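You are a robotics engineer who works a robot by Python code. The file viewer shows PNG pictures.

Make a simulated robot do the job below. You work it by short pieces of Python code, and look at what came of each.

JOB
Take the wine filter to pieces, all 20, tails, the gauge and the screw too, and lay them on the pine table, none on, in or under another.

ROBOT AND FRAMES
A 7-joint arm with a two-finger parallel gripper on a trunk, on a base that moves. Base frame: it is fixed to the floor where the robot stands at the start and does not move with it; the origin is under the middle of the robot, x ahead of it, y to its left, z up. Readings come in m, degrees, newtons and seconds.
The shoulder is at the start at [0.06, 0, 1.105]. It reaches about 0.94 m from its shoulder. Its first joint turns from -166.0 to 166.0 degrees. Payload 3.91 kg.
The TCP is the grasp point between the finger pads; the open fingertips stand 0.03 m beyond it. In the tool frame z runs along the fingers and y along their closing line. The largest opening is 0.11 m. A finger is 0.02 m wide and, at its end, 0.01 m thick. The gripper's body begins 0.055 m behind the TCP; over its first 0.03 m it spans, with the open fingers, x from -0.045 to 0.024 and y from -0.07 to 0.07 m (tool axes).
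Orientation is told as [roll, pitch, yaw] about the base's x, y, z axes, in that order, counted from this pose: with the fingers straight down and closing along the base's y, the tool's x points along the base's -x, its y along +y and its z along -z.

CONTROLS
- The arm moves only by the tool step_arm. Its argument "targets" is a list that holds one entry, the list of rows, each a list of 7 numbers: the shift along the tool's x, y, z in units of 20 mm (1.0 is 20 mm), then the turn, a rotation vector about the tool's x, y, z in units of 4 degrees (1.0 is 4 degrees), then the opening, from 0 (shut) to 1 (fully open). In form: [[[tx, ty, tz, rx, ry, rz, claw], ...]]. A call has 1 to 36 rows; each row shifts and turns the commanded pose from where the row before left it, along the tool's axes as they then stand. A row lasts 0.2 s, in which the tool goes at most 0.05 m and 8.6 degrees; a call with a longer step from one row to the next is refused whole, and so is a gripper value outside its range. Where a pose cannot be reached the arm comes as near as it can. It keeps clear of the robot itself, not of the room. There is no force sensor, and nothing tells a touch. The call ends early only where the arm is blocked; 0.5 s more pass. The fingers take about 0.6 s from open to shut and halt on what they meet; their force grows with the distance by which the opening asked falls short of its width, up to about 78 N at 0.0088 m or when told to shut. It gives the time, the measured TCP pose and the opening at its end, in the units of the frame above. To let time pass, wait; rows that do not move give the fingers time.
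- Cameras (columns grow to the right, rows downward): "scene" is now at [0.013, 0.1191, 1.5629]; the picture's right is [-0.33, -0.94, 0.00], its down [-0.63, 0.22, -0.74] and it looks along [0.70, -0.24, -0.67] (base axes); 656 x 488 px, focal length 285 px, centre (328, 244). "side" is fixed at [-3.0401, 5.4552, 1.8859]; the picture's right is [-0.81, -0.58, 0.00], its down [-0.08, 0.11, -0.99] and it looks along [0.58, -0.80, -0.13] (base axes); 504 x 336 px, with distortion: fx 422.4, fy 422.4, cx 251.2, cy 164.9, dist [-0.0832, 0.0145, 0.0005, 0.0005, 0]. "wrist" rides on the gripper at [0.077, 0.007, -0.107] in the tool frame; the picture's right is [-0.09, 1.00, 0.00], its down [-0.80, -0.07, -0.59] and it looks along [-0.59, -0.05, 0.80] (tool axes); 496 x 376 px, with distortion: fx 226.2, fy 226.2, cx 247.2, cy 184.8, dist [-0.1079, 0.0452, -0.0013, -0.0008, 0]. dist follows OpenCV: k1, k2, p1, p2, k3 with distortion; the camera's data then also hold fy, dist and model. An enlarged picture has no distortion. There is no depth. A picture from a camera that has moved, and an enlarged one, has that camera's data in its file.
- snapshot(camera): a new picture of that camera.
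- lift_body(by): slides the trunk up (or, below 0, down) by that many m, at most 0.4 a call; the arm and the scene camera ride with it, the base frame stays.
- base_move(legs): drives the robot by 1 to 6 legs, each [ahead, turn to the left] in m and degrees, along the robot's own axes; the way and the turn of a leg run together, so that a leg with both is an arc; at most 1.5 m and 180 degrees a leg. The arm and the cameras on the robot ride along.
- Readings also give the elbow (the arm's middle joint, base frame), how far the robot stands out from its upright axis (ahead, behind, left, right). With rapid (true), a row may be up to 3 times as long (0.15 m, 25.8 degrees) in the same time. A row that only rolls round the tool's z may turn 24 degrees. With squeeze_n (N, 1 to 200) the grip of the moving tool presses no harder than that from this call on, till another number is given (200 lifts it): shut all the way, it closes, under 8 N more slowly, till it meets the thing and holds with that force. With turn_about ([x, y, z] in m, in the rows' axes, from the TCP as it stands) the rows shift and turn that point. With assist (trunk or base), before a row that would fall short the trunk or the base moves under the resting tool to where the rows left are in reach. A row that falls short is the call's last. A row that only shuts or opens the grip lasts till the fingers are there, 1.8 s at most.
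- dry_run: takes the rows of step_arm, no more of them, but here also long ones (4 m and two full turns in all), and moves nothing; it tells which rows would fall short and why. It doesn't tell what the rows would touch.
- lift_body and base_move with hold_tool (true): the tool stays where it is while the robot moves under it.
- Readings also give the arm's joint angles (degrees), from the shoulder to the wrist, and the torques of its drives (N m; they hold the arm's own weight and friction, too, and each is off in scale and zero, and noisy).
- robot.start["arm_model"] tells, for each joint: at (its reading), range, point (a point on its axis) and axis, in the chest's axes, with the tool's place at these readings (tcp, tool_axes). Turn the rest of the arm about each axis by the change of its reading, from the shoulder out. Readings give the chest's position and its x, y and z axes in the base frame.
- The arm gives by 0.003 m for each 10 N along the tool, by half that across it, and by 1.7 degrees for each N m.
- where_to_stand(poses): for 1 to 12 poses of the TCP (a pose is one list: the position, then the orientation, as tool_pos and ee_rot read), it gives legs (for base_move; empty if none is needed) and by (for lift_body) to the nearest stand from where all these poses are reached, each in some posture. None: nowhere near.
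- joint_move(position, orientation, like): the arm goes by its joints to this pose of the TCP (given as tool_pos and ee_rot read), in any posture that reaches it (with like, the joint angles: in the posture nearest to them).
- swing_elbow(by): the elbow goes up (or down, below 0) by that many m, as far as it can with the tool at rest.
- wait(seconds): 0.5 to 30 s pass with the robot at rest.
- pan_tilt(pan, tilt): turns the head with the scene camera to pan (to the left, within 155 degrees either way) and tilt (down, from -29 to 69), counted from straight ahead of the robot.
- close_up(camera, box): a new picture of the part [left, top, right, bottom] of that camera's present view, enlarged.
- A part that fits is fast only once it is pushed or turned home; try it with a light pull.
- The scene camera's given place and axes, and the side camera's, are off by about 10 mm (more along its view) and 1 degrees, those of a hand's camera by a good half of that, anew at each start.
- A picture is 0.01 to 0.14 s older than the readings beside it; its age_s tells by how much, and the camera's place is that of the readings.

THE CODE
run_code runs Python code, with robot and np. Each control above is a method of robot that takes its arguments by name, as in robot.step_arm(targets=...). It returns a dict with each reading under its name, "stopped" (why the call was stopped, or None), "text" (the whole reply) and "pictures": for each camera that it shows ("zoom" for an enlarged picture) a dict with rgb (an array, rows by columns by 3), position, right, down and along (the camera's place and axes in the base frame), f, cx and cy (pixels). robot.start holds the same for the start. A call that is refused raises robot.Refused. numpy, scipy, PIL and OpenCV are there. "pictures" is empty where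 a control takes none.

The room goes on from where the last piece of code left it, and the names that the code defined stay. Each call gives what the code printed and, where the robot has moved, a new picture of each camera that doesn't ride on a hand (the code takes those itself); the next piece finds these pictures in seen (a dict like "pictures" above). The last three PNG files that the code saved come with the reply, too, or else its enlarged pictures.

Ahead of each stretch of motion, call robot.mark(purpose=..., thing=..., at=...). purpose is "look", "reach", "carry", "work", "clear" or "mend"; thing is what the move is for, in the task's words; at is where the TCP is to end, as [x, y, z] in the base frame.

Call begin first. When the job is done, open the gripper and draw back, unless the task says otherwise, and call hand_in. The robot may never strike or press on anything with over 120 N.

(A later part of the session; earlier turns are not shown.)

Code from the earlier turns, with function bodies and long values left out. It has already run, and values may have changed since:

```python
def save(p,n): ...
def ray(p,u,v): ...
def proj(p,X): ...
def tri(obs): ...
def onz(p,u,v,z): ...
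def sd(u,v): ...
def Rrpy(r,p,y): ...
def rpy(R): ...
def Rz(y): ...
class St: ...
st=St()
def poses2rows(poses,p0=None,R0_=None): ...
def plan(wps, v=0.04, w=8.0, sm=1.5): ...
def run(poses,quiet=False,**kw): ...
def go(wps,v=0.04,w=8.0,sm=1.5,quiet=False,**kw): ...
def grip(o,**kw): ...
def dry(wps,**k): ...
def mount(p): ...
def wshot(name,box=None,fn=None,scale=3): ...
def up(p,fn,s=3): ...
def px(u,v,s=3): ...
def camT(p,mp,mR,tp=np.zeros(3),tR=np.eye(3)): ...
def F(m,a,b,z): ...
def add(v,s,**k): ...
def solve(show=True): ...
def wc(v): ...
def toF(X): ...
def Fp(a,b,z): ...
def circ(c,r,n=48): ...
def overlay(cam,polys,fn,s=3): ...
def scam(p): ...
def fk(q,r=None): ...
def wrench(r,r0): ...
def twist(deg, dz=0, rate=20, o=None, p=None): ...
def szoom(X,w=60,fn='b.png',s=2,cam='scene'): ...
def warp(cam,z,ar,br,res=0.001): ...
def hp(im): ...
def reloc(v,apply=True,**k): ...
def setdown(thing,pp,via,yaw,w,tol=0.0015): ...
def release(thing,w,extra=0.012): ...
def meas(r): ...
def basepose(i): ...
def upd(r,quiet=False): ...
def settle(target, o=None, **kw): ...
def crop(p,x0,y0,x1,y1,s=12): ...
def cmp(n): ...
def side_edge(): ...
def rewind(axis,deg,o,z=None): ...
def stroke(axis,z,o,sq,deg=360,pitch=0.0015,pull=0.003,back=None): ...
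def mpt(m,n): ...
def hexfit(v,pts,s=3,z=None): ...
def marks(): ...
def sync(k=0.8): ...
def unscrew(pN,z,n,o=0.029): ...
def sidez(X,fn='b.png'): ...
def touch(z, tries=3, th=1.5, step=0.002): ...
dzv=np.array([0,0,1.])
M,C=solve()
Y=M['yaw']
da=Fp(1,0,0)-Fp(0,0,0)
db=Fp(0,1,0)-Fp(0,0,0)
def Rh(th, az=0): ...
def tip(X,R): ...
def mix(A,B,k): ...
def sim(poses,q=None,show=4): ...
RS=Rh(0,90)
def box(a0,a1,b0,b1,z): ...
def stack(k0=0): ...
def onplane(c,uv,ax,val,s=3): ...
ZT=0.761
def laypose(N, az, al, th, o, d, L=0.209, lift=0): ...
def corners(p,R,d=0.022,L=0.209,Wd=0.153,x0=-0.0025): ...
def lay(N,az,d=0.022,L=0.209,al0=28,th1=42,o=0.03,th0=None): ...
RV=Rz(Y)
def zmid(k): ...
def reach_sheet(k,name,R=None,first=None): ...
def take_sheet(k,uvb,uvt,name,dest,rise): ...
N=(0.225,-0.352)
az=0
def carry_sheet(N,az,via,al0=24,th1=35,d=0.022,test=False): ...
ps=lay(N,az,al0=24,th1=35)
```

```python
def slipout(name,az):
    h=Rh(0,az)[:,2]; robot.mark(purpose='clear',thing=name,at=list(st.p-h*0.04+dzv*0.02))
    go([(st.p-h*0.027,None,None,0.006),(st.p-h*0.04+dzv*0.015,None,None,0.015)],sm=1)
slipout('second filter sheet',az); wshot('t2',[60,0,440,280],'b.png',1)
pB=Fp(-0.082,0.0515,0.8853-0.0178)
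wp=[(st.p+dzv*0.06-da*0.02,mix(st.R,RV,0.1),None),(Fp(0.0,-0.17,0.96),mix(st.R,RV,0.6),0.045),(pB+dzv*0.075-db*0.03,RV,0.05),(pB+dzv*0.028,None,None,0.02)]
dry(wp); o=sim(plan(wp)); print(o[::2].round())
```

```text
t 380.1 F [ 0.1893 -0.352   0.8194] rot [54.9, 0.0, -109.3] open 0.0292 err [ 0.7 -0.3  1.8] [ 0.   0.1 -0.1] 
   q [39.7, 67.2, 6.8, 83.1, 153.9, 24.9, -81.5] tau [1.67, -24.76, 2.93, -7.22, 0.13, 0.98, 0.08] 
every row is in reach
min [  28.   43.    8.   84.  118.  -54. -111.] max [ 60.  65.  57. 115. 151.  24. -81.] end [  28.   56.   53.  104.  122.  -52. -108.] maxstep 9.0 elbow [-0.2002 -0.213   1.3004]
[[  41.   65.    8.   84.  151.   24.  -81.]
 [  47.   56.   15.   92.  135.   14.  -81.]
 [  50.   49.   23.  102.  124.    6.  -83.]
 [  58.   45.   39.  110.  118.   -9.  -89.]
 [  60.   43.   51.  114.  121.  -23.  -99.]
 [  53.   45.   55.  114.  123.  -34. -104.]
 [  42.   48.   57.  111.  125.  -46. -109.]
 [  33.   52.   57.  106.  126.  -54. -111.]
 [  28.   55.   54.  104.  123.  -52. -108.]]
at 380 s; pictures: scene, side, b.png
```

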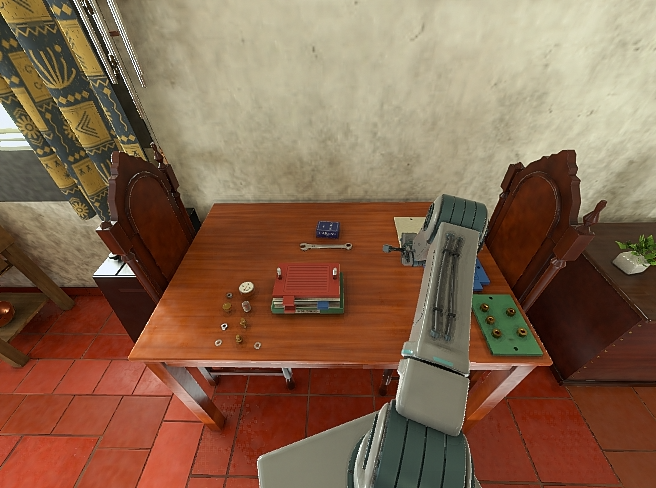

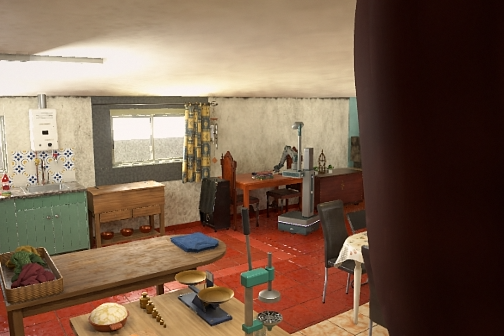

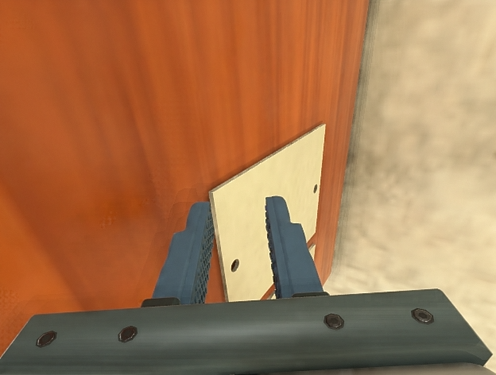

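```python
for uv in [(213,192),(325,125),(316,232),(260,300),(316,243),(272,300)]: print(toF(onz(wc('t2'),*uv,ZT+0.003)))
wp=[(st.p+dzv*0.06-da*0.015,Rh(37,18),None),(Fp(0.04,-0.22,0.96),Rh(58,62),0.045),(pB+dzv*0.085-db*0.04,Rh(86,88),0.05),(pB+dzv*0.055,RV,None),(pB+dzv*0.028,None,None,0.02)]
dry(wp); o=sim(plan(wp)); print(o[::2].round())
if o[-1][5]>0:
    robot.mark(purpose='reach',thing='second plate',at=list(pB)); go(wp)
    wshot('b2',[130,70,400,260]); overlay(wc('b2'),[box(-0.099,-0.069,0.0345,0.0685,0.8474),box(-M['Ha'],M['Ha'],-M['Hb'],M['Hb'],0.8489)],'a.png',2)
```

```text
[ 0.2366 -0.3565  0.764 ]
[ 0.4421 -0.3622  0.764 ]
[ 0.4437 -0.5146  0.764 ]
[ 0.2842 -0.5113  0.764 ]
[ 0.448 -0.538  0.764]
[ 0.3103 -0.5363  0.764 ]
every row is in reach
min [-16.  32.  -8.  84.   9.   9. -80.] max [ 62.  66.  35. 110. 148.  39.  22.] end [-16.  42.  -8. 104.   9.  35.  21.] maxstep 30.0 elbow [-0.2951 -0.0386  1.3658]
[[ 42.  66.  10.  84. 148.  24. -80.]
 [ 62.  66.  35.  85. 100.   9. -63.]
 [ 54.  56.  23.  91.  67.  20. -30.]
 [ 46.  47.  14.  95.  54.  31. -22.]
 [ 39.  41.   9.  99.  42.  39. -18.]
 [ 28.  36.   6. 105.  34.  36. -11.]
 [ 13.  33.   1. 109.  25.  34.  -1.]
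 [ -4.  33.  -5. 109.  15.  36.  12.]
 [-15.  39.  -8. 104.   9.  37.  21.]
 [-16.  42.  -8. 104.   9.  35.  21.]]
t 384.5 F [-0.0821  0.0531  0.8969] rot [0.1, 0.2, -19.3] open 0.0493 err [0.4 1.6 1.4] [ 0.2  0.2 -0.1] 
   q [-15.2, 41.4, -7.2, 103.7, 8.5, 35.5, 22.1] tau [1.42, -20.72, 0.7, -7.19, 0.12, 0.04, 0.03]
at 385 s; pictures: scene, side, a.png
```

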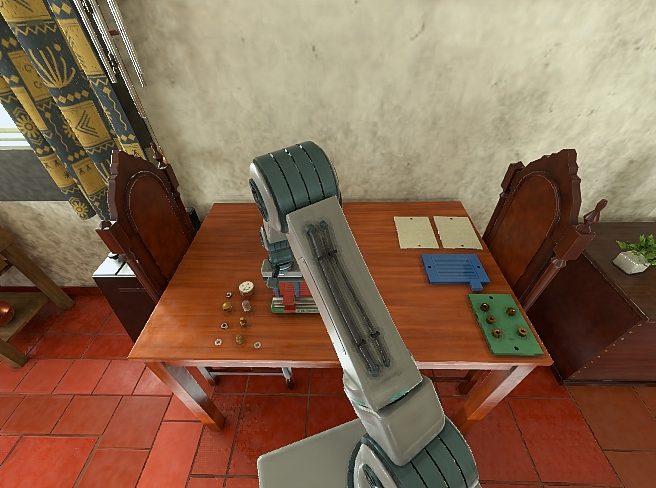

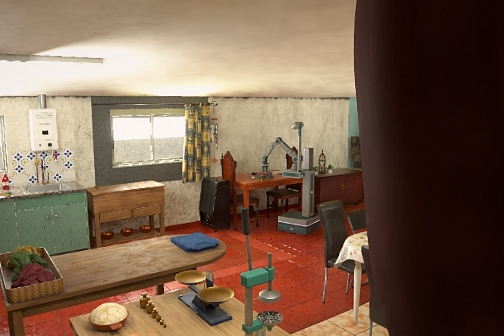

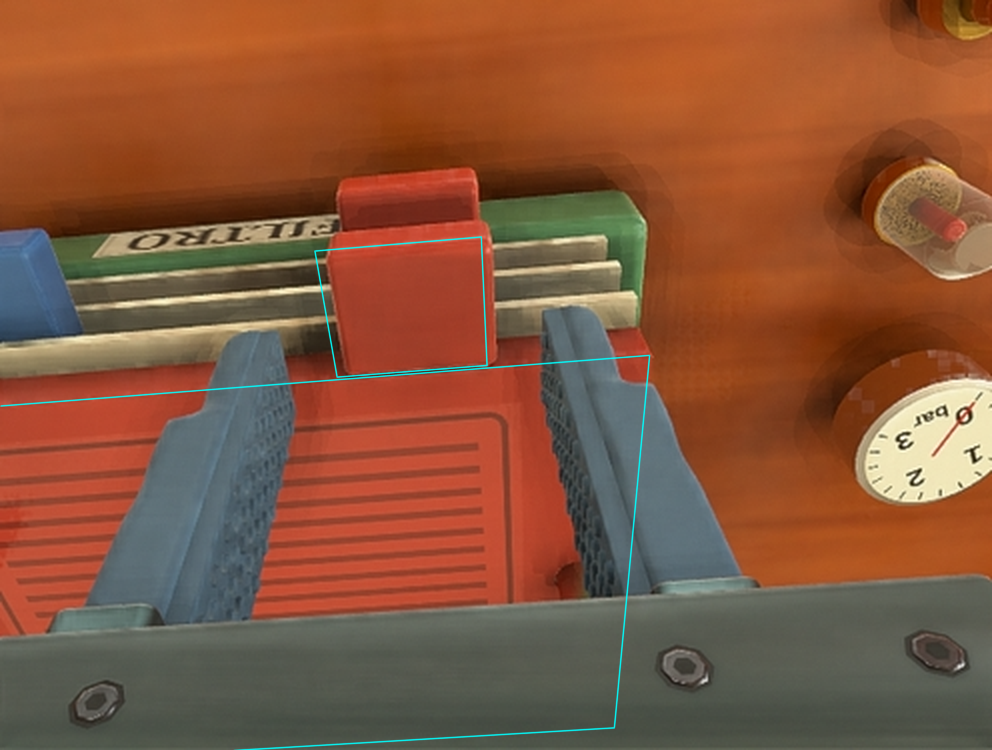

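```python
def take_plate(v,pts,ztab,name,dest):
    c=wc(v); q=[toF(onz(c,*px(*uv,2),ztab)) for uv in pts]; print(np.array(q)[:,:2].ravel())
    pB=Fp(-0.082,np.mean([x[1] for x in q]),ztab+0.0203)
    sync(1.0); go([(pB,None,None,0.012)]); rfree=st.r; print(toF(st.mp)-toF(pB))
    settle(pB,0,squeeze_n=200); print(wrench(st.r,rfree)); assert 0.032<st.r['opening']<0.036
    robot.mark(purpose='carry',thing=name,at=list(dest))
    z0=st.p[2]; p=st.p.copy()
    go([(p+dzv*0.03,None,None,0.007)],sm=1); print(wrench(st.r,rfree),st.r['joint torques'][1]-rfree['joint torques'][1]); assert st.mp[2]-st.p[2]>-0.003
    p[2]=0.9315; p2=p+dzv*0.014
    go([(p,None,None,0.008),(p2,None,None,0.012)],sm=1); assert st.mp[2]-st.p[2]>-0.003
pp=Fp(-0.0565,-0.368,0.7937)
take_plate('b2',[(327,256),(492,243),(345,372),(496,359)],0.8474,'second plate',pp)
z=szoom(Fp(0,0,0.87),20,'c.png',1,'side')
```

```text
[-0.0976  0.0369 -0.0974  0.0707 -0.07    0.0366 -0.0703  0.0707]
t 385.6 F [-0.081   0.0512  0.8677] rot [0.1, 0.2, -19.3] open 0.0493 err [ 0.2 -2.7 -0. ] [ 0.2  0.2 -0.1] 
   q [-14.5, 44.8, -6.6, 103.4, 9.0, 32.5, 21.5] tau [1.66, -20.99, 1.0, -7.0, 0.21, 0.0, 0.0] 
[ 0.001  -0.0025 -0.    ]
t 386.3 F [-0.0812  0.0538  0.8679] rot [0.1, 0.1, -19.4] open 0.0343 err [ 0.9 -2.3  0.2] [ 0.1  0.1 -0.2] 
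   q [-14.8, 44.8, -6.6, 103.3, 9.0, 32.5, 21.8] tau [0.61, -20.43, 1.87, -7.65, 0.4, -0.06, -0.07] 
[ 2.7   2.19 -1.57 -0.03  0.51  0.07]
t 387.8 F [-0.0818  0.0544  0.8956] rot [0.0, 0.5, -19.8] open 0.0343 err [ 0.5 -1.6 -2.1] [ 0.2  0.5 -0.6] 
   q [-15.1, 41.7, -7.1, 103.2, 8.8, 36.1, 22.4] tau [0.06, -23.03, 2.62, -9.48, 0.37, -0.32, -0.3] 
[4.39 3.44 3.03 0.01 0.61 0.31] -2.0400000000000027
t 389.7 F [-0.0814  0.054   0.9454] rot [0.0, 0.2, -19.2] open 0.0343 err [ 0.8 -2.1 -0.1] [ 0.1  0.2 -0. ] 
   q [-15.9, 36.3, -8.1, 103.0, 7.5, 41.3, 22.9] tau [1.19, -20.69, 0.41, -8.48, -0.02, -0.07, 0.04]
at 390 s; pictures: scene, side, c.png
```

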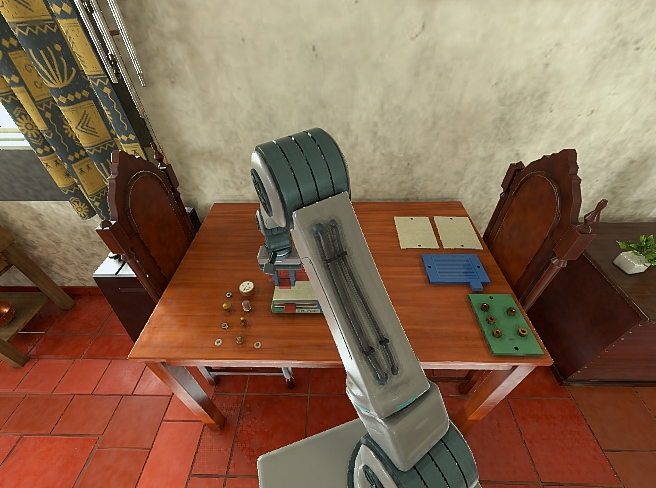

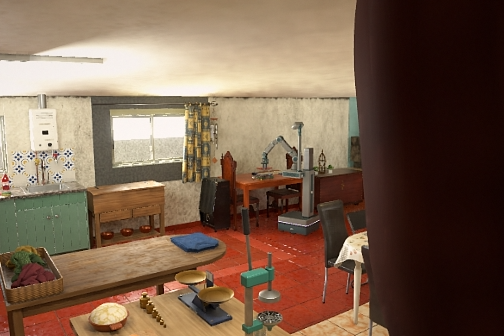

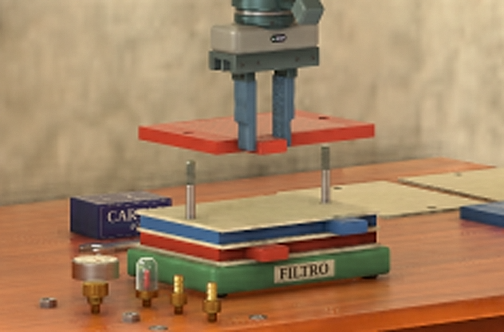

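```python
sync(0.7)
wp=[(st.p+dzv*0.012-db*0.06,Rz(Y-10),None),(Fp(-0.06,-0.27,0.945),Rz(Y-62),None),(pp+dzv*0.07+db*0.01,Rz(Y-88),None),(pp+dzv*0.035,Rz(Y-90),None,0.025),(pp+dzv*0.010,None,None,0.015)]
dry(wp,v=0.035,w=7,sm=2); go(wp,v=0.035,w=7,sm=2)
assert touch(0.7922,th=3,step=0.0015)
release('second plate',0.034,0.015)
R3=Rh(2,90)
pre=tip(Fp(-0.0805,-0.1044-0.022,zmid(3)),R3)
first=[(st.p+dzv*0.04,None,None,0.02),(Fp(-0.06,-0.35,0.885),Rh(82,25),None),(Fp(-0.075,-0.27,0.89),Rh(42,75),0.02)]
wp=first+[(pre-db*0.04+dzv*0.008,R3,0.008),(pre,None,None,0.02)]
dry(wp); o=sim(plan(wp)); print(o[::2].round())
```

```text
every row is in reach
t 393.8 F [-0.0566 -0.3667  0.8041] rot [-0.1, 0.0, -109.2] open 0.0343 err [0.4 1.3 0.4] [ 0.   0.1 -0. ] 
   q [23.4, 54.0, -20.7, 103.6, 35.8, 29.2, 41.1] tau [1.22, -22.27, -1.7, -6.29, -0.03, 0.07, 0.03] 
t 394.7 F [-0.0565 -0.3665  0.7942] rot [0.2, -0.2, -109.2] open 0.0343 err [0.5 1.5 2.2] [-0.3 -0.1 -0. ] 
   q [24.0, 55.1, -19.9, 103.2, 36.3, 28.1, 40.6] tau [1.51, -22.26, -1.2, -5.96, 0.05, 0.25, 0.08] 
fz 0.02
t 395.3 F [-0.0575 -0.3667  0.7941] rot [0.2, -0.1, -109.2] open 0.0343 err [-0.5  1.5  3.6] [-0.2 -0.2 -0. ] 
   q [24.2, 55.1, -19.8, 103.2, 36.3, 28.1, 40.4] tau [1.88, -19.23, -0.2, -4.72, 0.21, 0.0, 0.04] 
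fz -7.03
every row is in reach
min [ 23.  39. -22.  94.  31.  25. -58.] max [ 74.  84.  39. 115.  39.  68.  41.] end [ 70.  84.  39.  96.  35.  64. -58.] maxstep 10.0 elbow [-0.271  -0.4751  1.1143]
[[ 24.  55. -20. 103.  36.  29.  41.]
 [ 23.  50. -22. 105.  34.  31.  40.]
 [ 27.  44. -16. 109.  32.  28.  27.]
 [ 36.  39.  -6. 113.  32.  26.  11.]
 [ 50.  40.   9. 115.  37.  26.  -9.]
 [ 62.  43.  20. 115.  39.  29. -25.]
 [ 68.  48.  27. 113.  38.  35. -38.]
 [ 72.  54.  31. 110.  36.  43. -47.]
 [ 74.  65.  34. 105.  36.  53. -52.]
 [ 73.  76.  36.  98.  34.  63. -56.]
 [ 71.  83.  38.  94.  34.  67. -58.]
 [ 70.  84.  39.  96.  35.  64. -58.]]
at 396 s; pictures: scene, side
```

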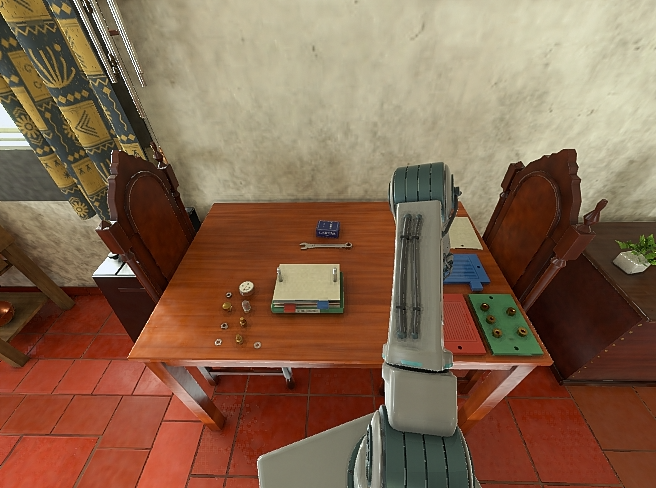

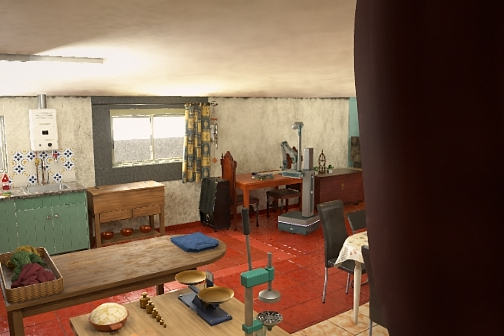

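```python
def reach_sheet(k,name,R,first):
    pre=tip(Fp(-0.0805,-0.1044-0.02,zmid(k)),R)
    robot.mark(purpose='reach',thing=name,at=list(pre+db*0.042))
    wp=first+[(pre-db*0.02+dzv*0.02,R,0.009),(pre,None,None,0.015)]
    dry(wp); sim(plan(wp)); go(wp)
    wshot('p%d'%k,[175,95,325,205]); pl=[]
    for j in range(k,6):
        for e in(-0.0018,0.0018): z=zmid(j)+e; pl+=[[Fp(M['Pa'],-M['Pb'],z),Fp(-M['Pa'],-M['Pb'],z),Fp(-M['Pa'],M['Pb'],z)]]
    overlay(wc('p%d'%k),pl,'a.png',2)
R3=Rh(3,90); sync(0.3)
reach_sheet(3,'third filter sheet',R3,[(st.p+dzv*0.04,None,None,0.02),(Fp(-0.06,-0.35,0.885),Rh(82,25),None),(Fp(-0.075,-0.26,0.89),Rh(42,75),0.02)])
z=szoom(st.mp-db*0.05,22,'c.png',2,'side')
```

```text
every row is in reach
min [ 23.  39. -21.  96.  31.  25. -58.] max [ 74.  84.  39. 115.  39.  65.  41.] end [ 70.  84.  39.  96.  35.  63. -58.] maxstep 10.0 elbow [-0.2707 -0.4747  1.1178]
t 401.2 F [-0.0791 -0.1541  0.8328] rot [87.2, 0.1, -19.4] open 0.0092 err [ 1.4 -0.2 -1.6] [ 0.2  0.  -0.2] 
   q [69.1, 83.1, 37.6, 96.1, 36.8, 63.9, -59.5] tau [1.37, -20.87, 7.71, -1.85, 0.72, 0.91, 0.06]
at 401 s; pictures: scene, side, a.png, c.png
```

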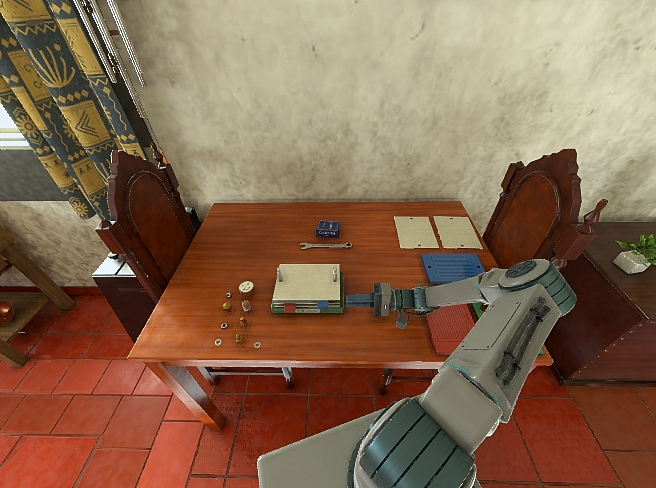

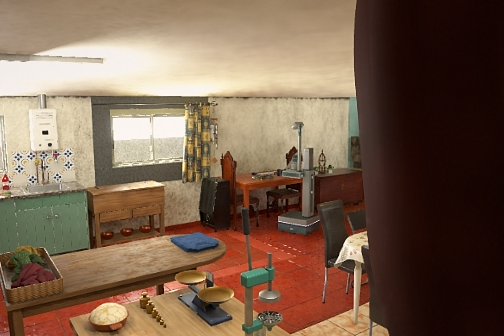

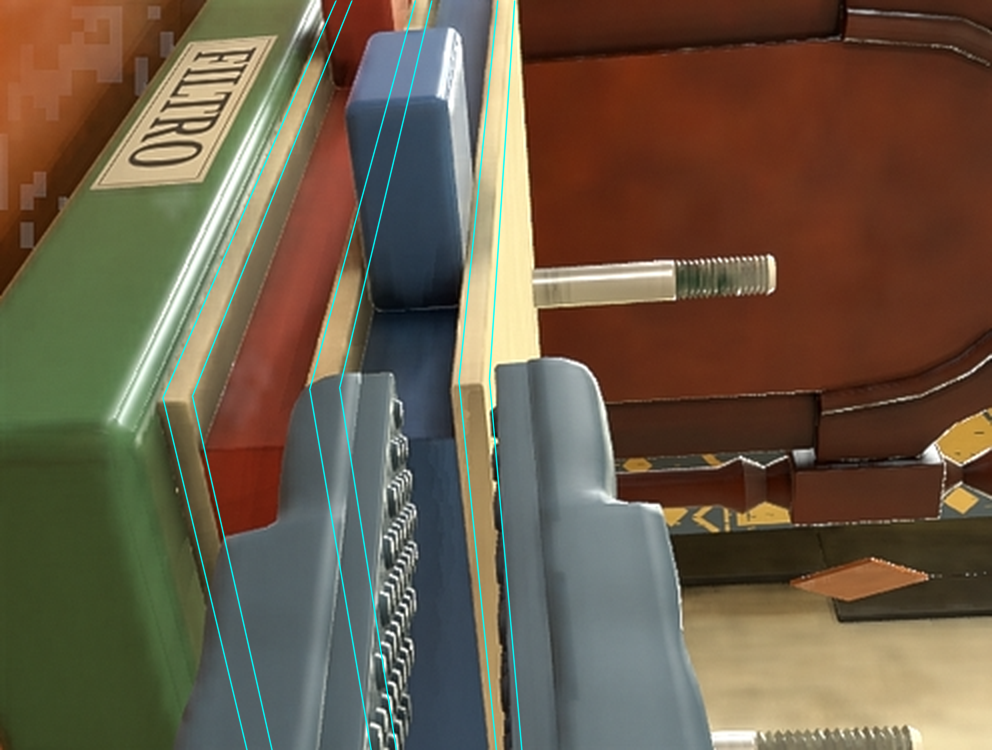

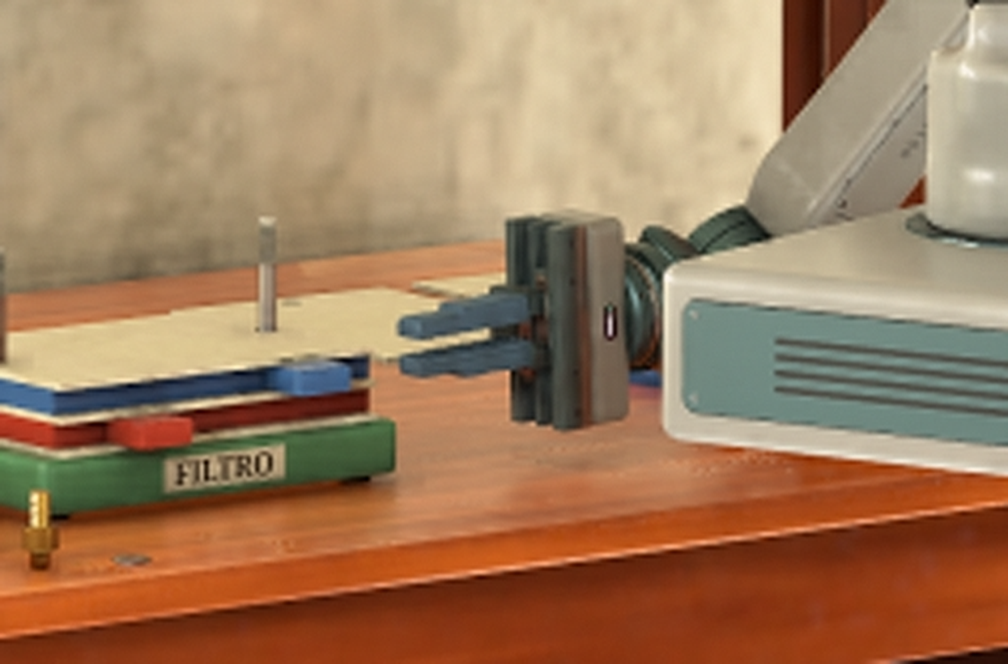

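```python
def take_sheet(k,uvb,uvt,name,dest,th,d=0.022):
    R=Rh(th,90)
    c=wc('p%d'%k); X=(onplane(c,uvb,1,-0.1044,2)+onplane(c,uvt,1,-0.1044,2))/2; print('corner',X)
    G=Fp(X[0]-0.0033,-0.1044+d/2,X[2]); pS=G+R[:,2]*(d/2-0.03); sync(1.0); r0=st.r
    go([(pS-db*0.03-da*0.0007+dzv*0.0005,None,None,0.008),(pS-da*0.0005,None,None,0.009)],sm=1); print(wrench(st.r,r0),toF(st.mp)-toF(pS))
    assert abs(toF(st.mp)[1]-toF(pS)[1])<0.003
    settle(pS,0,squeeze_n=70); rfree=st.r; assert 0.002<st.r['opening']<0.005
    robot.mark(purpose='carry',thing=name,at=list(dest))
    G=st.p-R[:,2]*(d/2-0.03); P=lambda z:np.array([G[0],G[1],z])+RS[:,2]*(d/2-0.03)
    go([(P(G[2]+0.018),RS,None,0.005),(P(0.90),None,None,0.007),(P(0.918),None,None,0.012)],sm=1,w=2); print(wrench(st.r,rfree))
N=(0.228,-0.182); az=0
take_sheet(3,(453,385),(483,384),'third filter sheet',laypose(N,az,7,35,0.03,0.022)[0],3)
z=szoom(Fp(0,0,0.88),20,'c.png',1,'side')
z=szoom(Fp(0.28,-0.15,0.77),100,'b.png',1); sp=scam(z)
carry_sheet(N,az,[(st.p+dzv*0.025+da*0.02,Rh(2,84),None),(Fp(0.13,-0.16,0.985),Rh(17,38),None),(laypose(N,az,24,24,0,0.022)[0]+dzv*0.07,Rh(23,4),None)],test=True)
```

```text
corner [-0.0759 -0.1044  0.8321]
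t 402.9 F [-0.0807 -0.1126  0.8363] rot [87.1, 0.1, -19.4] open 0.0092 err [-1.   0.1  3.2] [ 0.1  0.1 -0.2] 
   q [67.0, 83.8, 39.7, 99.3, 39.0, 58.6, -61.0] tau [1.28, -19.54, 8.35, -1.18, 0.78, 0.97, 0.02] 
[-0.36  1.92 -1.    0.33 -0.19 -0.32] [-0.0015 -0.0002  0.0032]
t 403.8 F [-0.0807 -0.1133  0.8332] rot [88.5, 0.1, -19.4] open 0.0028 err [-2.5 -0.3  2.7] [ 1.4 -0.4 -0.2] 
   q [67.0, 84.9, 39.7, 98.3, 39.0, 59.7, -61.1] tau [0.75, -19.34, 6.76, -1.46, 0.05, -0.12, 0.05] 
t 407.0 F [-0.0786 -0.1133  0.9187] rot [90.2, 0.3, -19.1] open 0.0029 err [-0.4 -1.   0.7] [0.3 0.2 0.1] 
   q [70.0, 75.7, 44.6, 105.5, 42.4, 60.3, -57.2] tau [1.07, -18.97, 8.71, -2.52, 0.79, 1.13, 0.02] 
[ 4.39 -3.08  0.54  1.36 -0.52  0.97]
[0.922 0.929 0.932 0.929 0.927 0.924 0.923 0.922 0.921 0.919 0.91  0.896 0.881 0.867 0.852 0.834 0.808 0.784 0.772 0.769]
every row is in reach
min [  29.   61.   18.   76.   44.    9. -122.] max [ 76.  78.  68. 108. 196.  59. -57.] end [  29.   72.   18.   76.  196.   24. -122.] maxstep 27.0 elbow [-0.1605 -0.248   1.1843]
[[  70.   75.   45.  106.   44.   59.  -57.]
 [  73.   71.   50.  108.   56.   45.  -58.]
 [  74.   71.   57.  107.   70.   28.  -63.]
 [  72.   72.   62.  103.  116.   14. -101.]
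 [  53.   62.   42.   97.  152.   28. -110.]
 [  37.   63.   27.   86.  181.   32. -117.]
 [  33.   70.   23.   81.  188.   34. -118.]
 [  29.   72.   18.   76.  196.   24. -122.]]
at 407 s; pictures: scene, side, c.png, b.png
```

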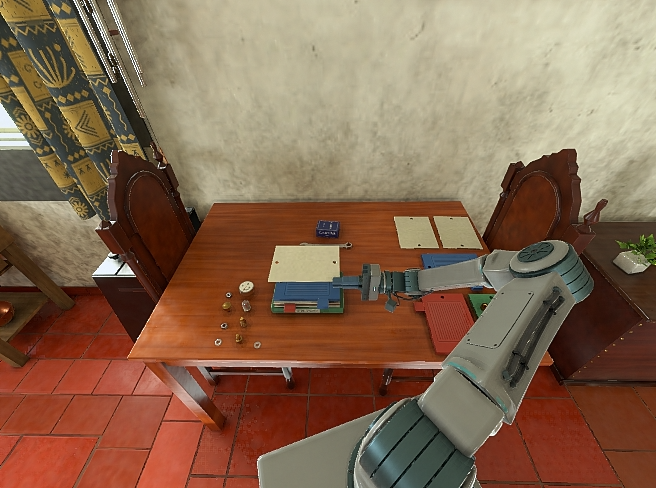

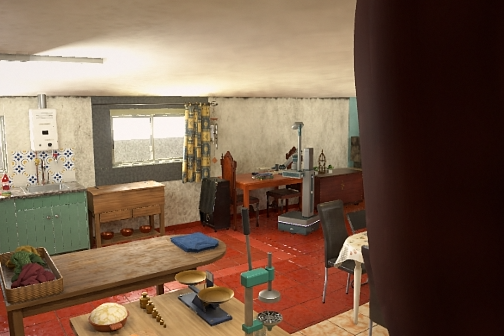

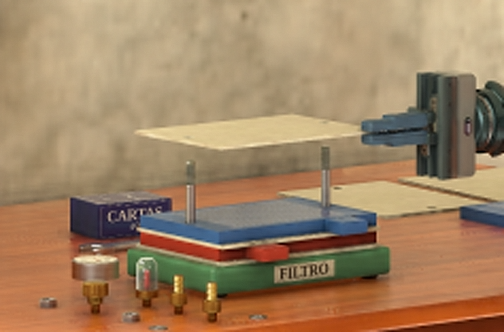

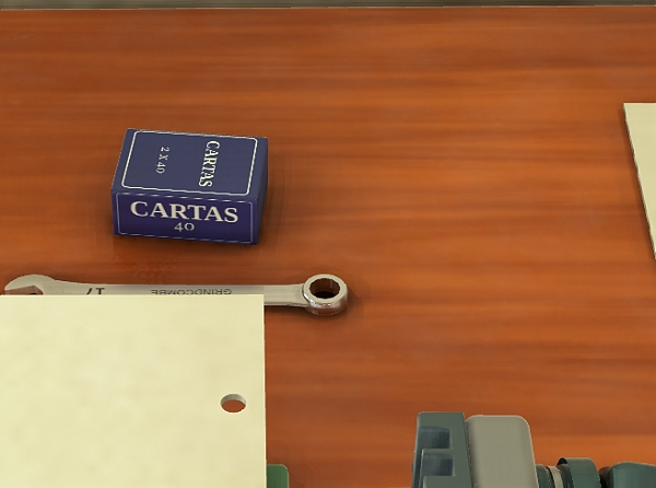

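```python
print('ring end',toF(onz(sp,347,290,0.770)),'box',toF(onz(sp,268,137,0.80)),toF(onz(sp,259,245,0.761)),'sheet2',toF(onz(sp,625,103,0.764)))
carry_sheet(N,az,[(st.p+dzv*0.025+da*0.02,Rh(2,84),None),(Fp(0.13,-0.16,0.985),Rh(17,38),None),(laypose(N,az,24,24,0,0.022)[0]+dzv*0.07,Rh(23,4),None)])
sync(0.9); ps=lay(N,az,al0=24,th1=35)
print(robot.dry_run(targets=[poses2rows(ps)])['text'])
wshot('t',[60,0,440,280],'b.png',2)
print(toF(st.mp))
```

```text
ring end [ 0.2404 -0.1569  0.77  ] box [ 0.3554 -0.1092  0.8   ] [ 0.293 -0.103  0.761] sheet2 [ 0.4377 -0.3581  0.764 ]
[0.922 0.929 0.932 0.929 0.927 0.924 0.923 0.922 0.921 0.919 0.91  0.896 0.881 0.867 0.852 0.834 0.808 0.784 0.772 0.769]
every row is in reach
min [  29.   61.   18.   76.   44.    9. -122.] max [ 76.  78.  68. 108. 196.  59. -57.] end [  29.   72.   18.   76.  196.   24. -122.] maxstep 27.0 elbow [-0.1605 -0.248   1.1843]
t 412.2 F [ 0.2383 -0.1816  0.8578] rot [65.9, 0.1, -109.2] open 0.0029 err [-1.   0.8  0.9] [ 0.1  0.1 -0. ] 
   q [56.7, 97.7, 74.1, 81.3, 12.2, -43.3, -0.8] tau [1.62, -22.65, 11.11, -1.31, -0.8, 0.11, 0.01] 
every row is in reach
[ 0.2383 -0.1816  0.8578]
at 412 s; pictures: scene, side, b.png
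```

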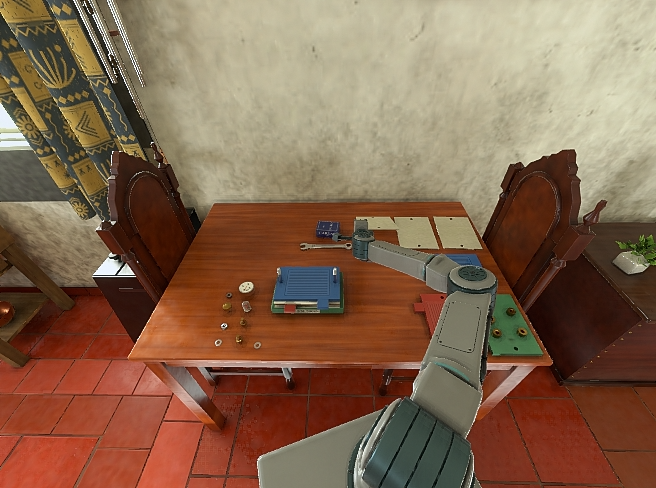

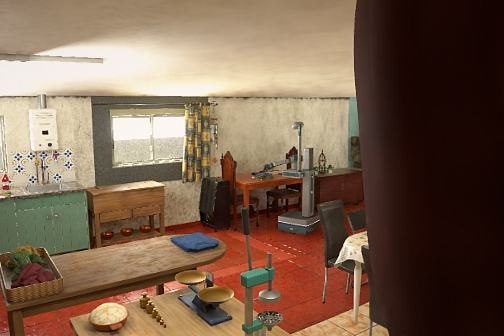

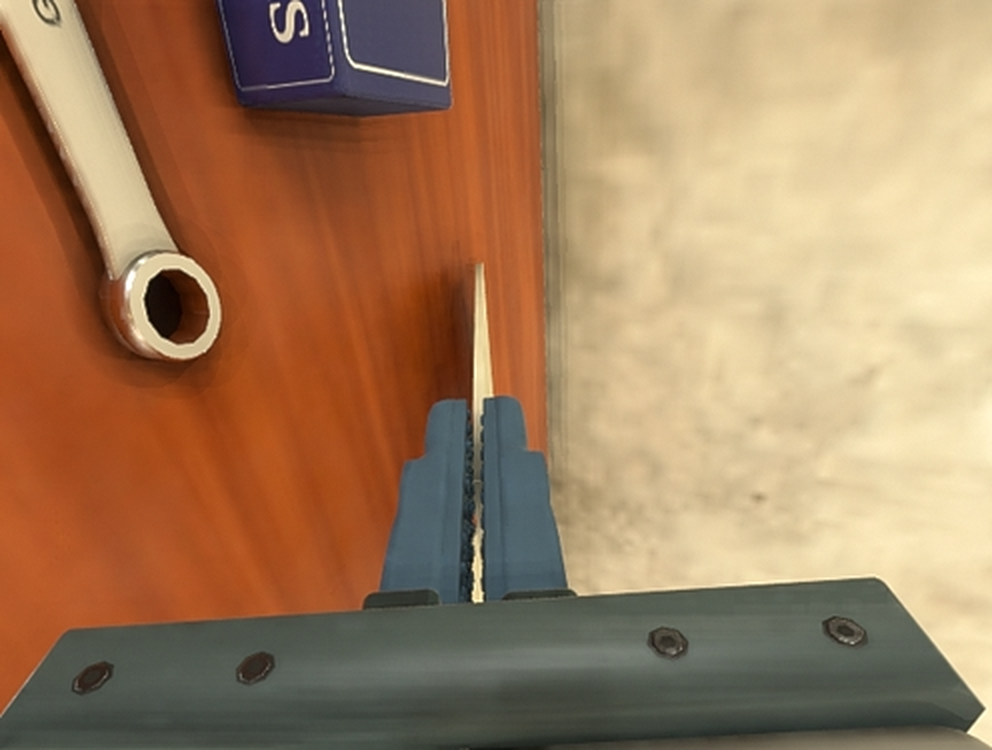

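```python
run(ps); wshot('t',[60,0,440,280],'a.png',1)
slipout('third filter sheet',az); wshot('t2',[60,0,440,280],'b.png',1)
pB=Fp(-0.082,-0.0515,0.8853-2*0.0178)
wp=[(st.p+dzv*0.06-da*0.015-db*0.01,Rh(40,14),None),(Fp(0.04,-0.19,0.95),Rh(62,58),0.045),(Fp(-0.075,-0.08,0.945),Rh(86,86),0.05),(pB+dzv*0.06,RV,None),(pB+dzv*0.028,None,None,0.02)]
dry(wp); o=sim(plan(wp)); print(o[::2].round())
```

```text
t 415.2 F [ 0.2309 -0.1839  0.8031] rot [55.2, 0.3, -109.4] open 0.0294 err [-1.3 -1.6  0.4] [ 0.2 -0.3 -0.2] 
   q [53.9, 96.7, 69.5, 76.4, 27.2, -40.1, -7.6] tau [1.76, -23.35, 10.3, -1.95, -0.6, 0.24, 0.07] 
t 417.0 F [ 0.1928 -0.1824  0.8184] rot [55.2, 0.3, -109.4] open 0.0294 err [ 1.  -0.8  0.7] [ 0.2 -0.3 -0.2] 
   q [58.7, 94.8, 69.4, 87.6, 24.7, -45.7, -4.1] tau [1.5, -22.17, 10.68, -1.68, -0.52, 0.11, 0.04] 
every row is in reach
min [  47.   58.   49.   89.   28.  -58. -114.] max [ 72.  92.  72. 113. 121. -11.  -7.] end [  47.   62.   62.  112.  109.  -56. -108.] maxstep 29.0 elbow [-0.2088 -0.323   1.2675]
[[  60.   92.   69.   89.   28.  -43.   -7.]
 [  62.   78.   63.   93.   51.  -27.  -24.]
 [  59.   62.   49.   97.   95.  -11.  -62.]
 [  69.   67.   66.   99.  114.  -30.  -99.]
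 [  72.   67.   72.  102.  121.  -44. -113.]
 [  67.   62.   72.  107.  119.  -50. -114.]
 [  58.   58.   71.  112.  118.  -56. -113.]
 [  48.   60.   65.  112.  112.  -58. -110.]
 [  47.   62.   62.  112.  109.  -56. -108.]]
at 417 s; pictures: scene, side, a.png, b.png
```

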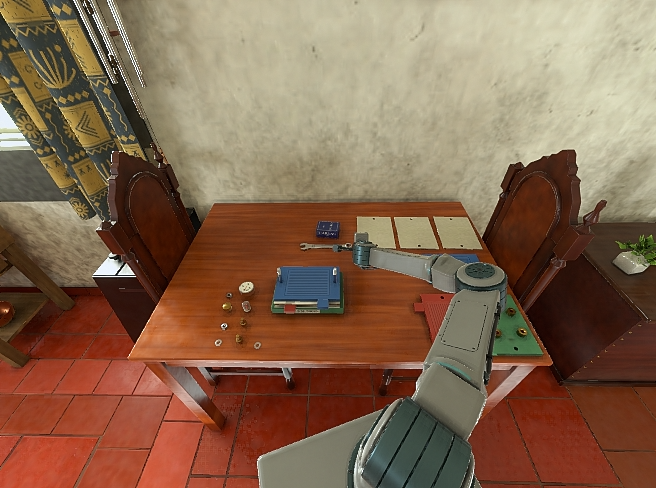

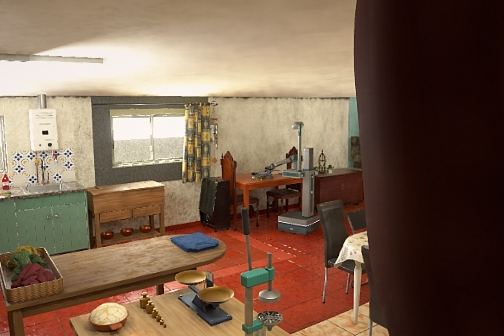

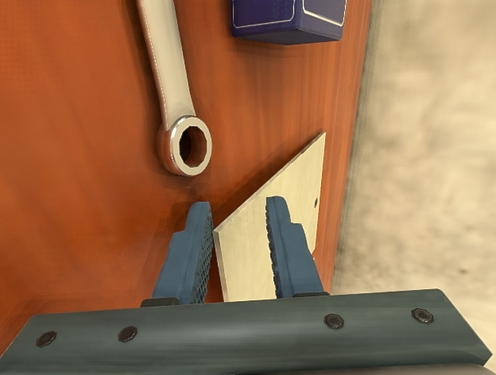

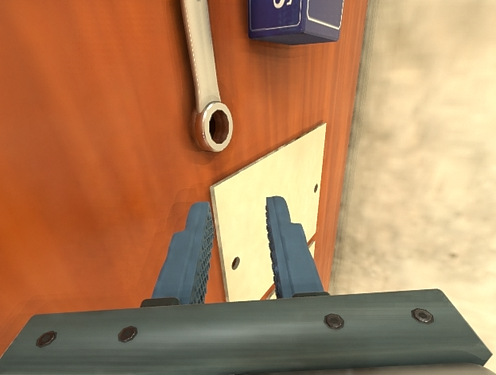

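```python
wp=[(st.p+dzv*0.06-da*0.015-db*0.015,Rh(34,16),None),(Fp(0.09,-0.2,0.935),Rh(40,58),0.04),(Fp(-0.04,-0.14,0.95),Rh(68,82),0.05),(pB+dzv*0.085,Rh(88,90),None),(pB+dzv*0.06,RV,None),(pB+dzv*0.028,None,None,0.02)]
dry(wp); o=sim(plan(wp)); print(o[::3].round())
if o[-1][5]>0:
    robot.mark(purpose='reach',thing='third plate',at=list(pB)); go(wp)
    wshot('b3',[130,70,400,260]); overlay(wc('b3'),[box(-0.099,-0.069,-0.0685,-0.0345,0.8296),box(-M['Ha'],M['Ha'],-M['Hb'],M['Hb'],0.8311)],'a.png',2)
```

```text
every row is in reach
min [  3.  33.   2.  89.  -3. -43. -23.] max [ 66.  93.  69. 113.  46.  34.  20.] end [  3.  40.   2. 112.  -3.  28.  20.] maxstep 12.0 elbow [-0.2683 -0.1178  1.3739]
[[ 60.  93.  69.  89.  26. -43.  -6.]
 [ 66.  78.  62.  95.  40. -16. -20.]
 [ 61.  60.  42.  95.  44.  17. -22.]
 [ 54.  49.  32. 100.  32.  32. -17.]
 [ 38.  36.  21. 110.  18.  34.  -8.]
 [  7.  34.   5. 113.  -1.  33.  17.]
 [  3.  40.   2. 112.  -3.  28.  20.]]
t 421.2 F [-0.0804 -0.0533  0.8784] rot [0.2, 0.1, -19.1] open 0.0498 err [ 0.9 -2.3  0.7] [0.2 0.  0.1] 
   q [2.8, 39.6, 1.2, 112.3, -1.3, 28.2, 18.4] tau [1.2, -19.42, 1.72, -6.06, 0.2, 0.05, 0.03]
at 421 s; pictures: scene, side, a.png
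```

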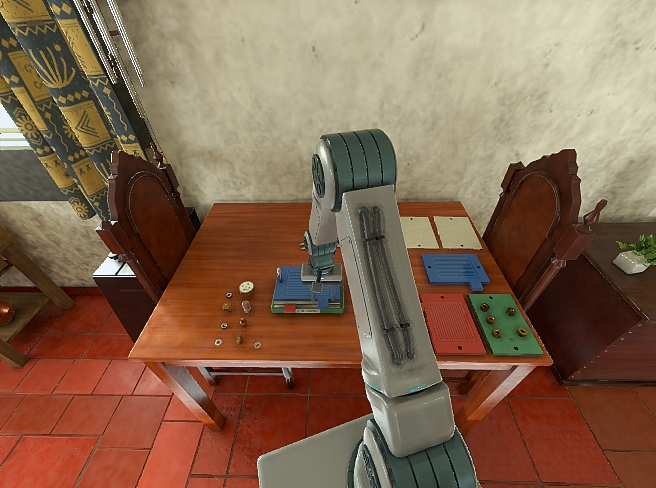

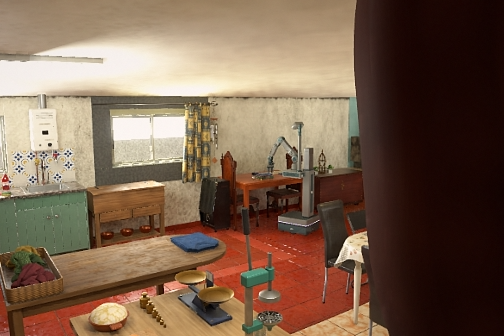

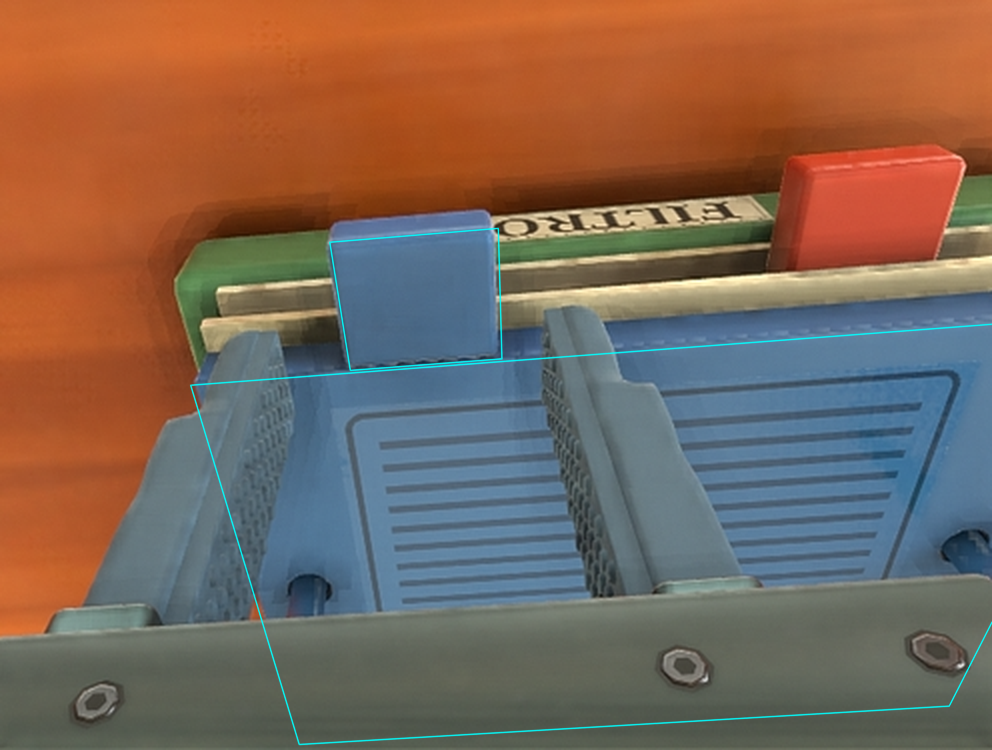

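```python
pp=Fp(0.037,-0.3415,0.7937)
take_plate('b3',[(327,246),(497,233),(346,364),(499,352)],0.8296,'third plate',pp)
sync(0.7)
wp=[(st.p+dzv*0.012-db*0.06,None,None),(Fp(0.01,-0.31,0.945),None,None),(pp+dzv*0.07+db*0.005,None,None),(pp+dzv*0.035,None,None,0.025),(pp+dzv*0.010,None,None,0.015)]
dry(wp); go(wp,v=0.035,sm=2)
assert touch(0.7918,th=2.5,step=0.0015)
release('third plate',0.034,0.015)
R4=Rh(7,90); sync(0.3)
reach_sheet(4,'fourth filter sheet',R4,[(st.p+dzv*0.04,None,None,0.02),(Fp(0.02,-0.33,0.875),Rh(82,90),None),(Fp(-0.06,-0.24,0.885),Rh(42,90),0.02)])
z=szoom(st.mp-db*0.05,22,'c.png',2,'side')
```

```text
[-0.0982 -0.0691 -0.098  -0.0347 -0.0706 -0.0691 -0.0707 -0.035 ]
t 422.5 F [-0.0838 -0.0514  0.8508] rot [0.2, 0.1, -19.1] open 0.0498 err [-1.5  1.1  0.9] [0.2 0.  0.1] 
   q [2.2, 43.1, 1.0, 112.3, -1.2, 24.7, 18.8] tau [1.66, -19.31, 1.8, -6.24, 0.17, 0.1, -0.01] 
[-0.0018  0.0006  0.0009]
t 423.4 F [-0.0822 -0.0514  0.85  ] rot [0.1, 0.1, -19.1] open 0.034 err [-1.2  1.5  0.8] [0.1 0.1 0.1] 
   q [2.3, 43.3, 1.0, 111.9, -1.3, 24.9, 18.7] tau [0.82, -19.21, 1.47, -6.16, 0.17, 0.04, 0.14] 
[-0.24  1.47 -0.35 -0.83 -0.1  -0.16]
t 425.0 F [-0.0819 -0.0511  0.8794] rot [-0.1, 0.4, -19.1] open 0.034 err [-0.8  1.7  0.2] [0.  0.4 0.1] 
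   q [2.2, 39.6, 1.0, 112.1, -1.2, 28.7, 18.7] tau [0.89, -20.67, 1.59, -6.87, 0.31, -0.18, 0.04] 
[-0.35  0.91  2.31 -0.18 -0.35 -0.07] -1.360000000000003
t 427.2 F [-0.0833 -0.0515  0.9461] rot [0.0, 0.4, -19.1] open 0.034 err [-2.3  1.8  0.6] [0.1 0.4 0.1] 
   q [2.4, 31.4, 1.2, 112.1, -0.8, 36.8, 18.4] tau [0.94, -18.44, 1.6, -8.3, 0.14, -0.03, 0.06] 
every row is in reach
t 430.7 F [ 0.0366 -0.3406  0.8009] rot [-0.1, -0.1, -19.5] open 0.034 err [-0.1  1.  -2.8] [-0.1 -0.1 -0.3] 
   q [34.1, 59.5, 0.6, 84.4, -1.1, 36.0, -13.4] tau [1.44, -25.81, 1.77, -7.74, 0.22, -0.15, 0.0] 
t 431.6 F [ 0.0358 -0.3409  0.7946] rot [0.3, 0.1, -19.1] open 0.034 err [-0.9  0.9  0.8] [ 0.3 -0.   0.1] 
   q [34.4, 60.3, 0.9, 84.0, -1.2, 35.8, -13.9] tau [0.91, -24.21, 1.28, -6.89, 0.11, -0.07, 0.05] 
fz -2.49
t 432.1 F [ 0.0361 -0.3411  0.7941] rot [0.3, 0.1, -19.1] open 0.034 err [-0.7  0.7  1.8] [ 0.3 -0.   0.1] 
   q [34.3, 60.5, 0.9, 83.7, -1.1, 36.0, -13.9] tau [1.43, -20.96, 2.07, -6.4, 0.35, -0.25, 0.07] 
fz -8.92
every row is in reach
min [ 34.  50.   1.  84.  -1.  36. -56.] max [ 72.  85.  40. 102.  31.  61. -14.] end [ 71.  85.  40.  96.  31.  59. -56.] maxstep 6.0 elbow [-0.2739 -0.4778  1.1121]
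t 436.9 F [-0.0812 -0.1538  0.8182] rot [83.3, 0.1, -19.1] open 0.0081 err [-0.5  0.6 -0.5] [ 0.3 -0.   0.1] 
   q [71.1, 85.1, 40.3, 96.1, 30.5, 58.9, -55.7] tau [1.54, -20.54, 8.3, -1.33, 0.78, 0.89, 0.05]
at 437 s; pictures: scene, side, a.png, c.png
```

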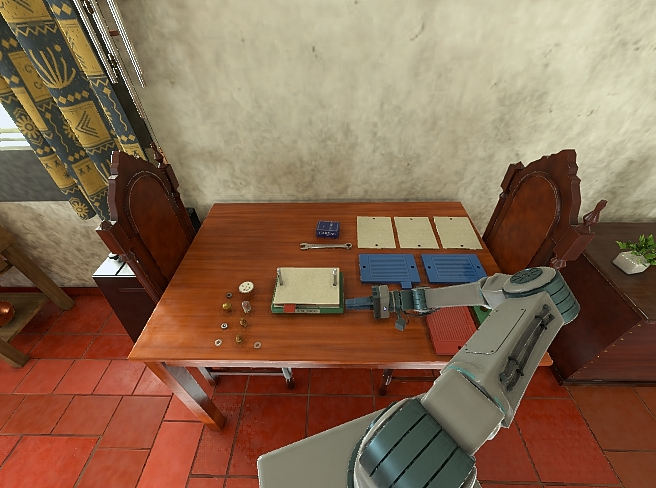

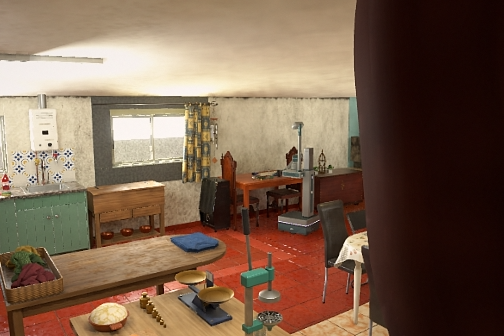

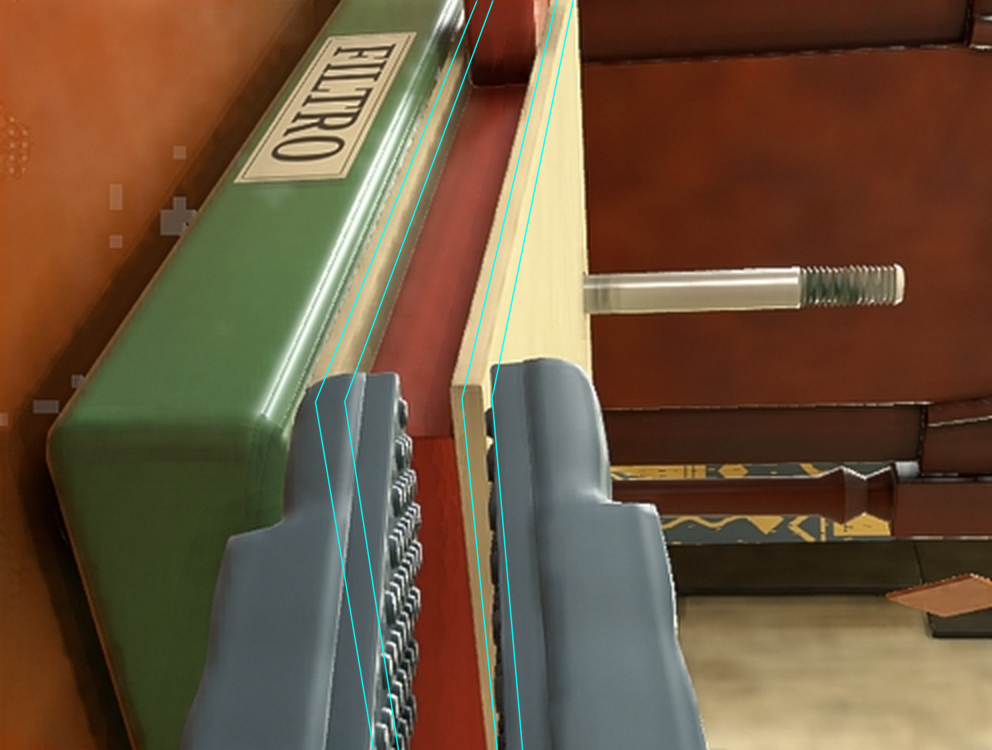

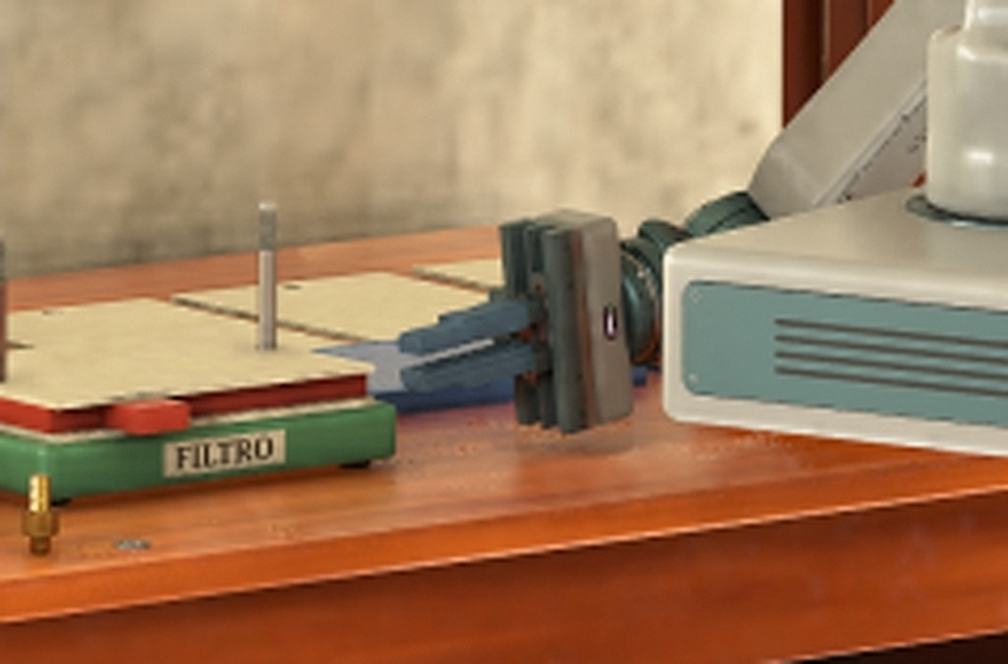

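```python
c=wc('p4'); X=(onplane(c,(450,387),1,-0.1044,2)+onplane(c,(480,385),1,-0.1044,2))/2; print('corner',X)
print('base corners',onplane(c,(45,445),1,-0.119,2),onplane(c,(235,183),2,0.77,2))
R5=Rh(5.5,90); T=lambda b,dzz=0,R=R5:tip(Fp(X[0]-0.0033,b,X[2]+dzz),R)
sync(1.0); r0=st.r
go([(T(-0.113)-da*0.0007,R5,None,0.006)],sm=1,w=2); print(toF(st.mp)-toF(T(-0.113))); sync(0.9)
go([(T(-0.0824)-da*0.0003,None,None,0.008)],sm=1); print(wrench(st.r,r0),toF(st.mp)-toF(T(-0.0824)))
wshot('t',[200,115,290,185],'a.png',2);
```

```text
corner [-0.0781 -0.1044  0.8138]
base corners [-0.0796 -0.119   0.7674] [-0.08   -0.0389  0.77  ]
t 438.0 F [-0.0833 -0.1427  0.8168] rot [84.5, 0.0, -19.2] open 0.0081 err [-1.1  0.6  0.2] [-0.  0. -0.] 
   q [70.8, 86.3, 40.8, 96.4, 30.9, 58.5, -56.5] tau [1.81, -20.52, 8.49, -0.92, 0.83, 0.89, 0.07] 
[-0.0019  0.0002  0.0002]
t 439.5 F [-0.0789 -0.1126  0.8165] rot [84.5, 0.0, -19.2] open 0.0081 err [ 2.5 -1.2 -0.1] [ 0.  0. -0.] 
   q [68.6, 87.3, 42.3, 97.3, 32.3, 55.0, -56.9] tau [1.18, -19.41, 8.65, -0.89, 0.79, 0.94, 0.01] 
[ 0.37  1.44 -1.37  0.33 -0.18 -0.08] [ 0.0025 -0.0003 -0.0001]
at 439 s; pictures: scene, side, a.png
```

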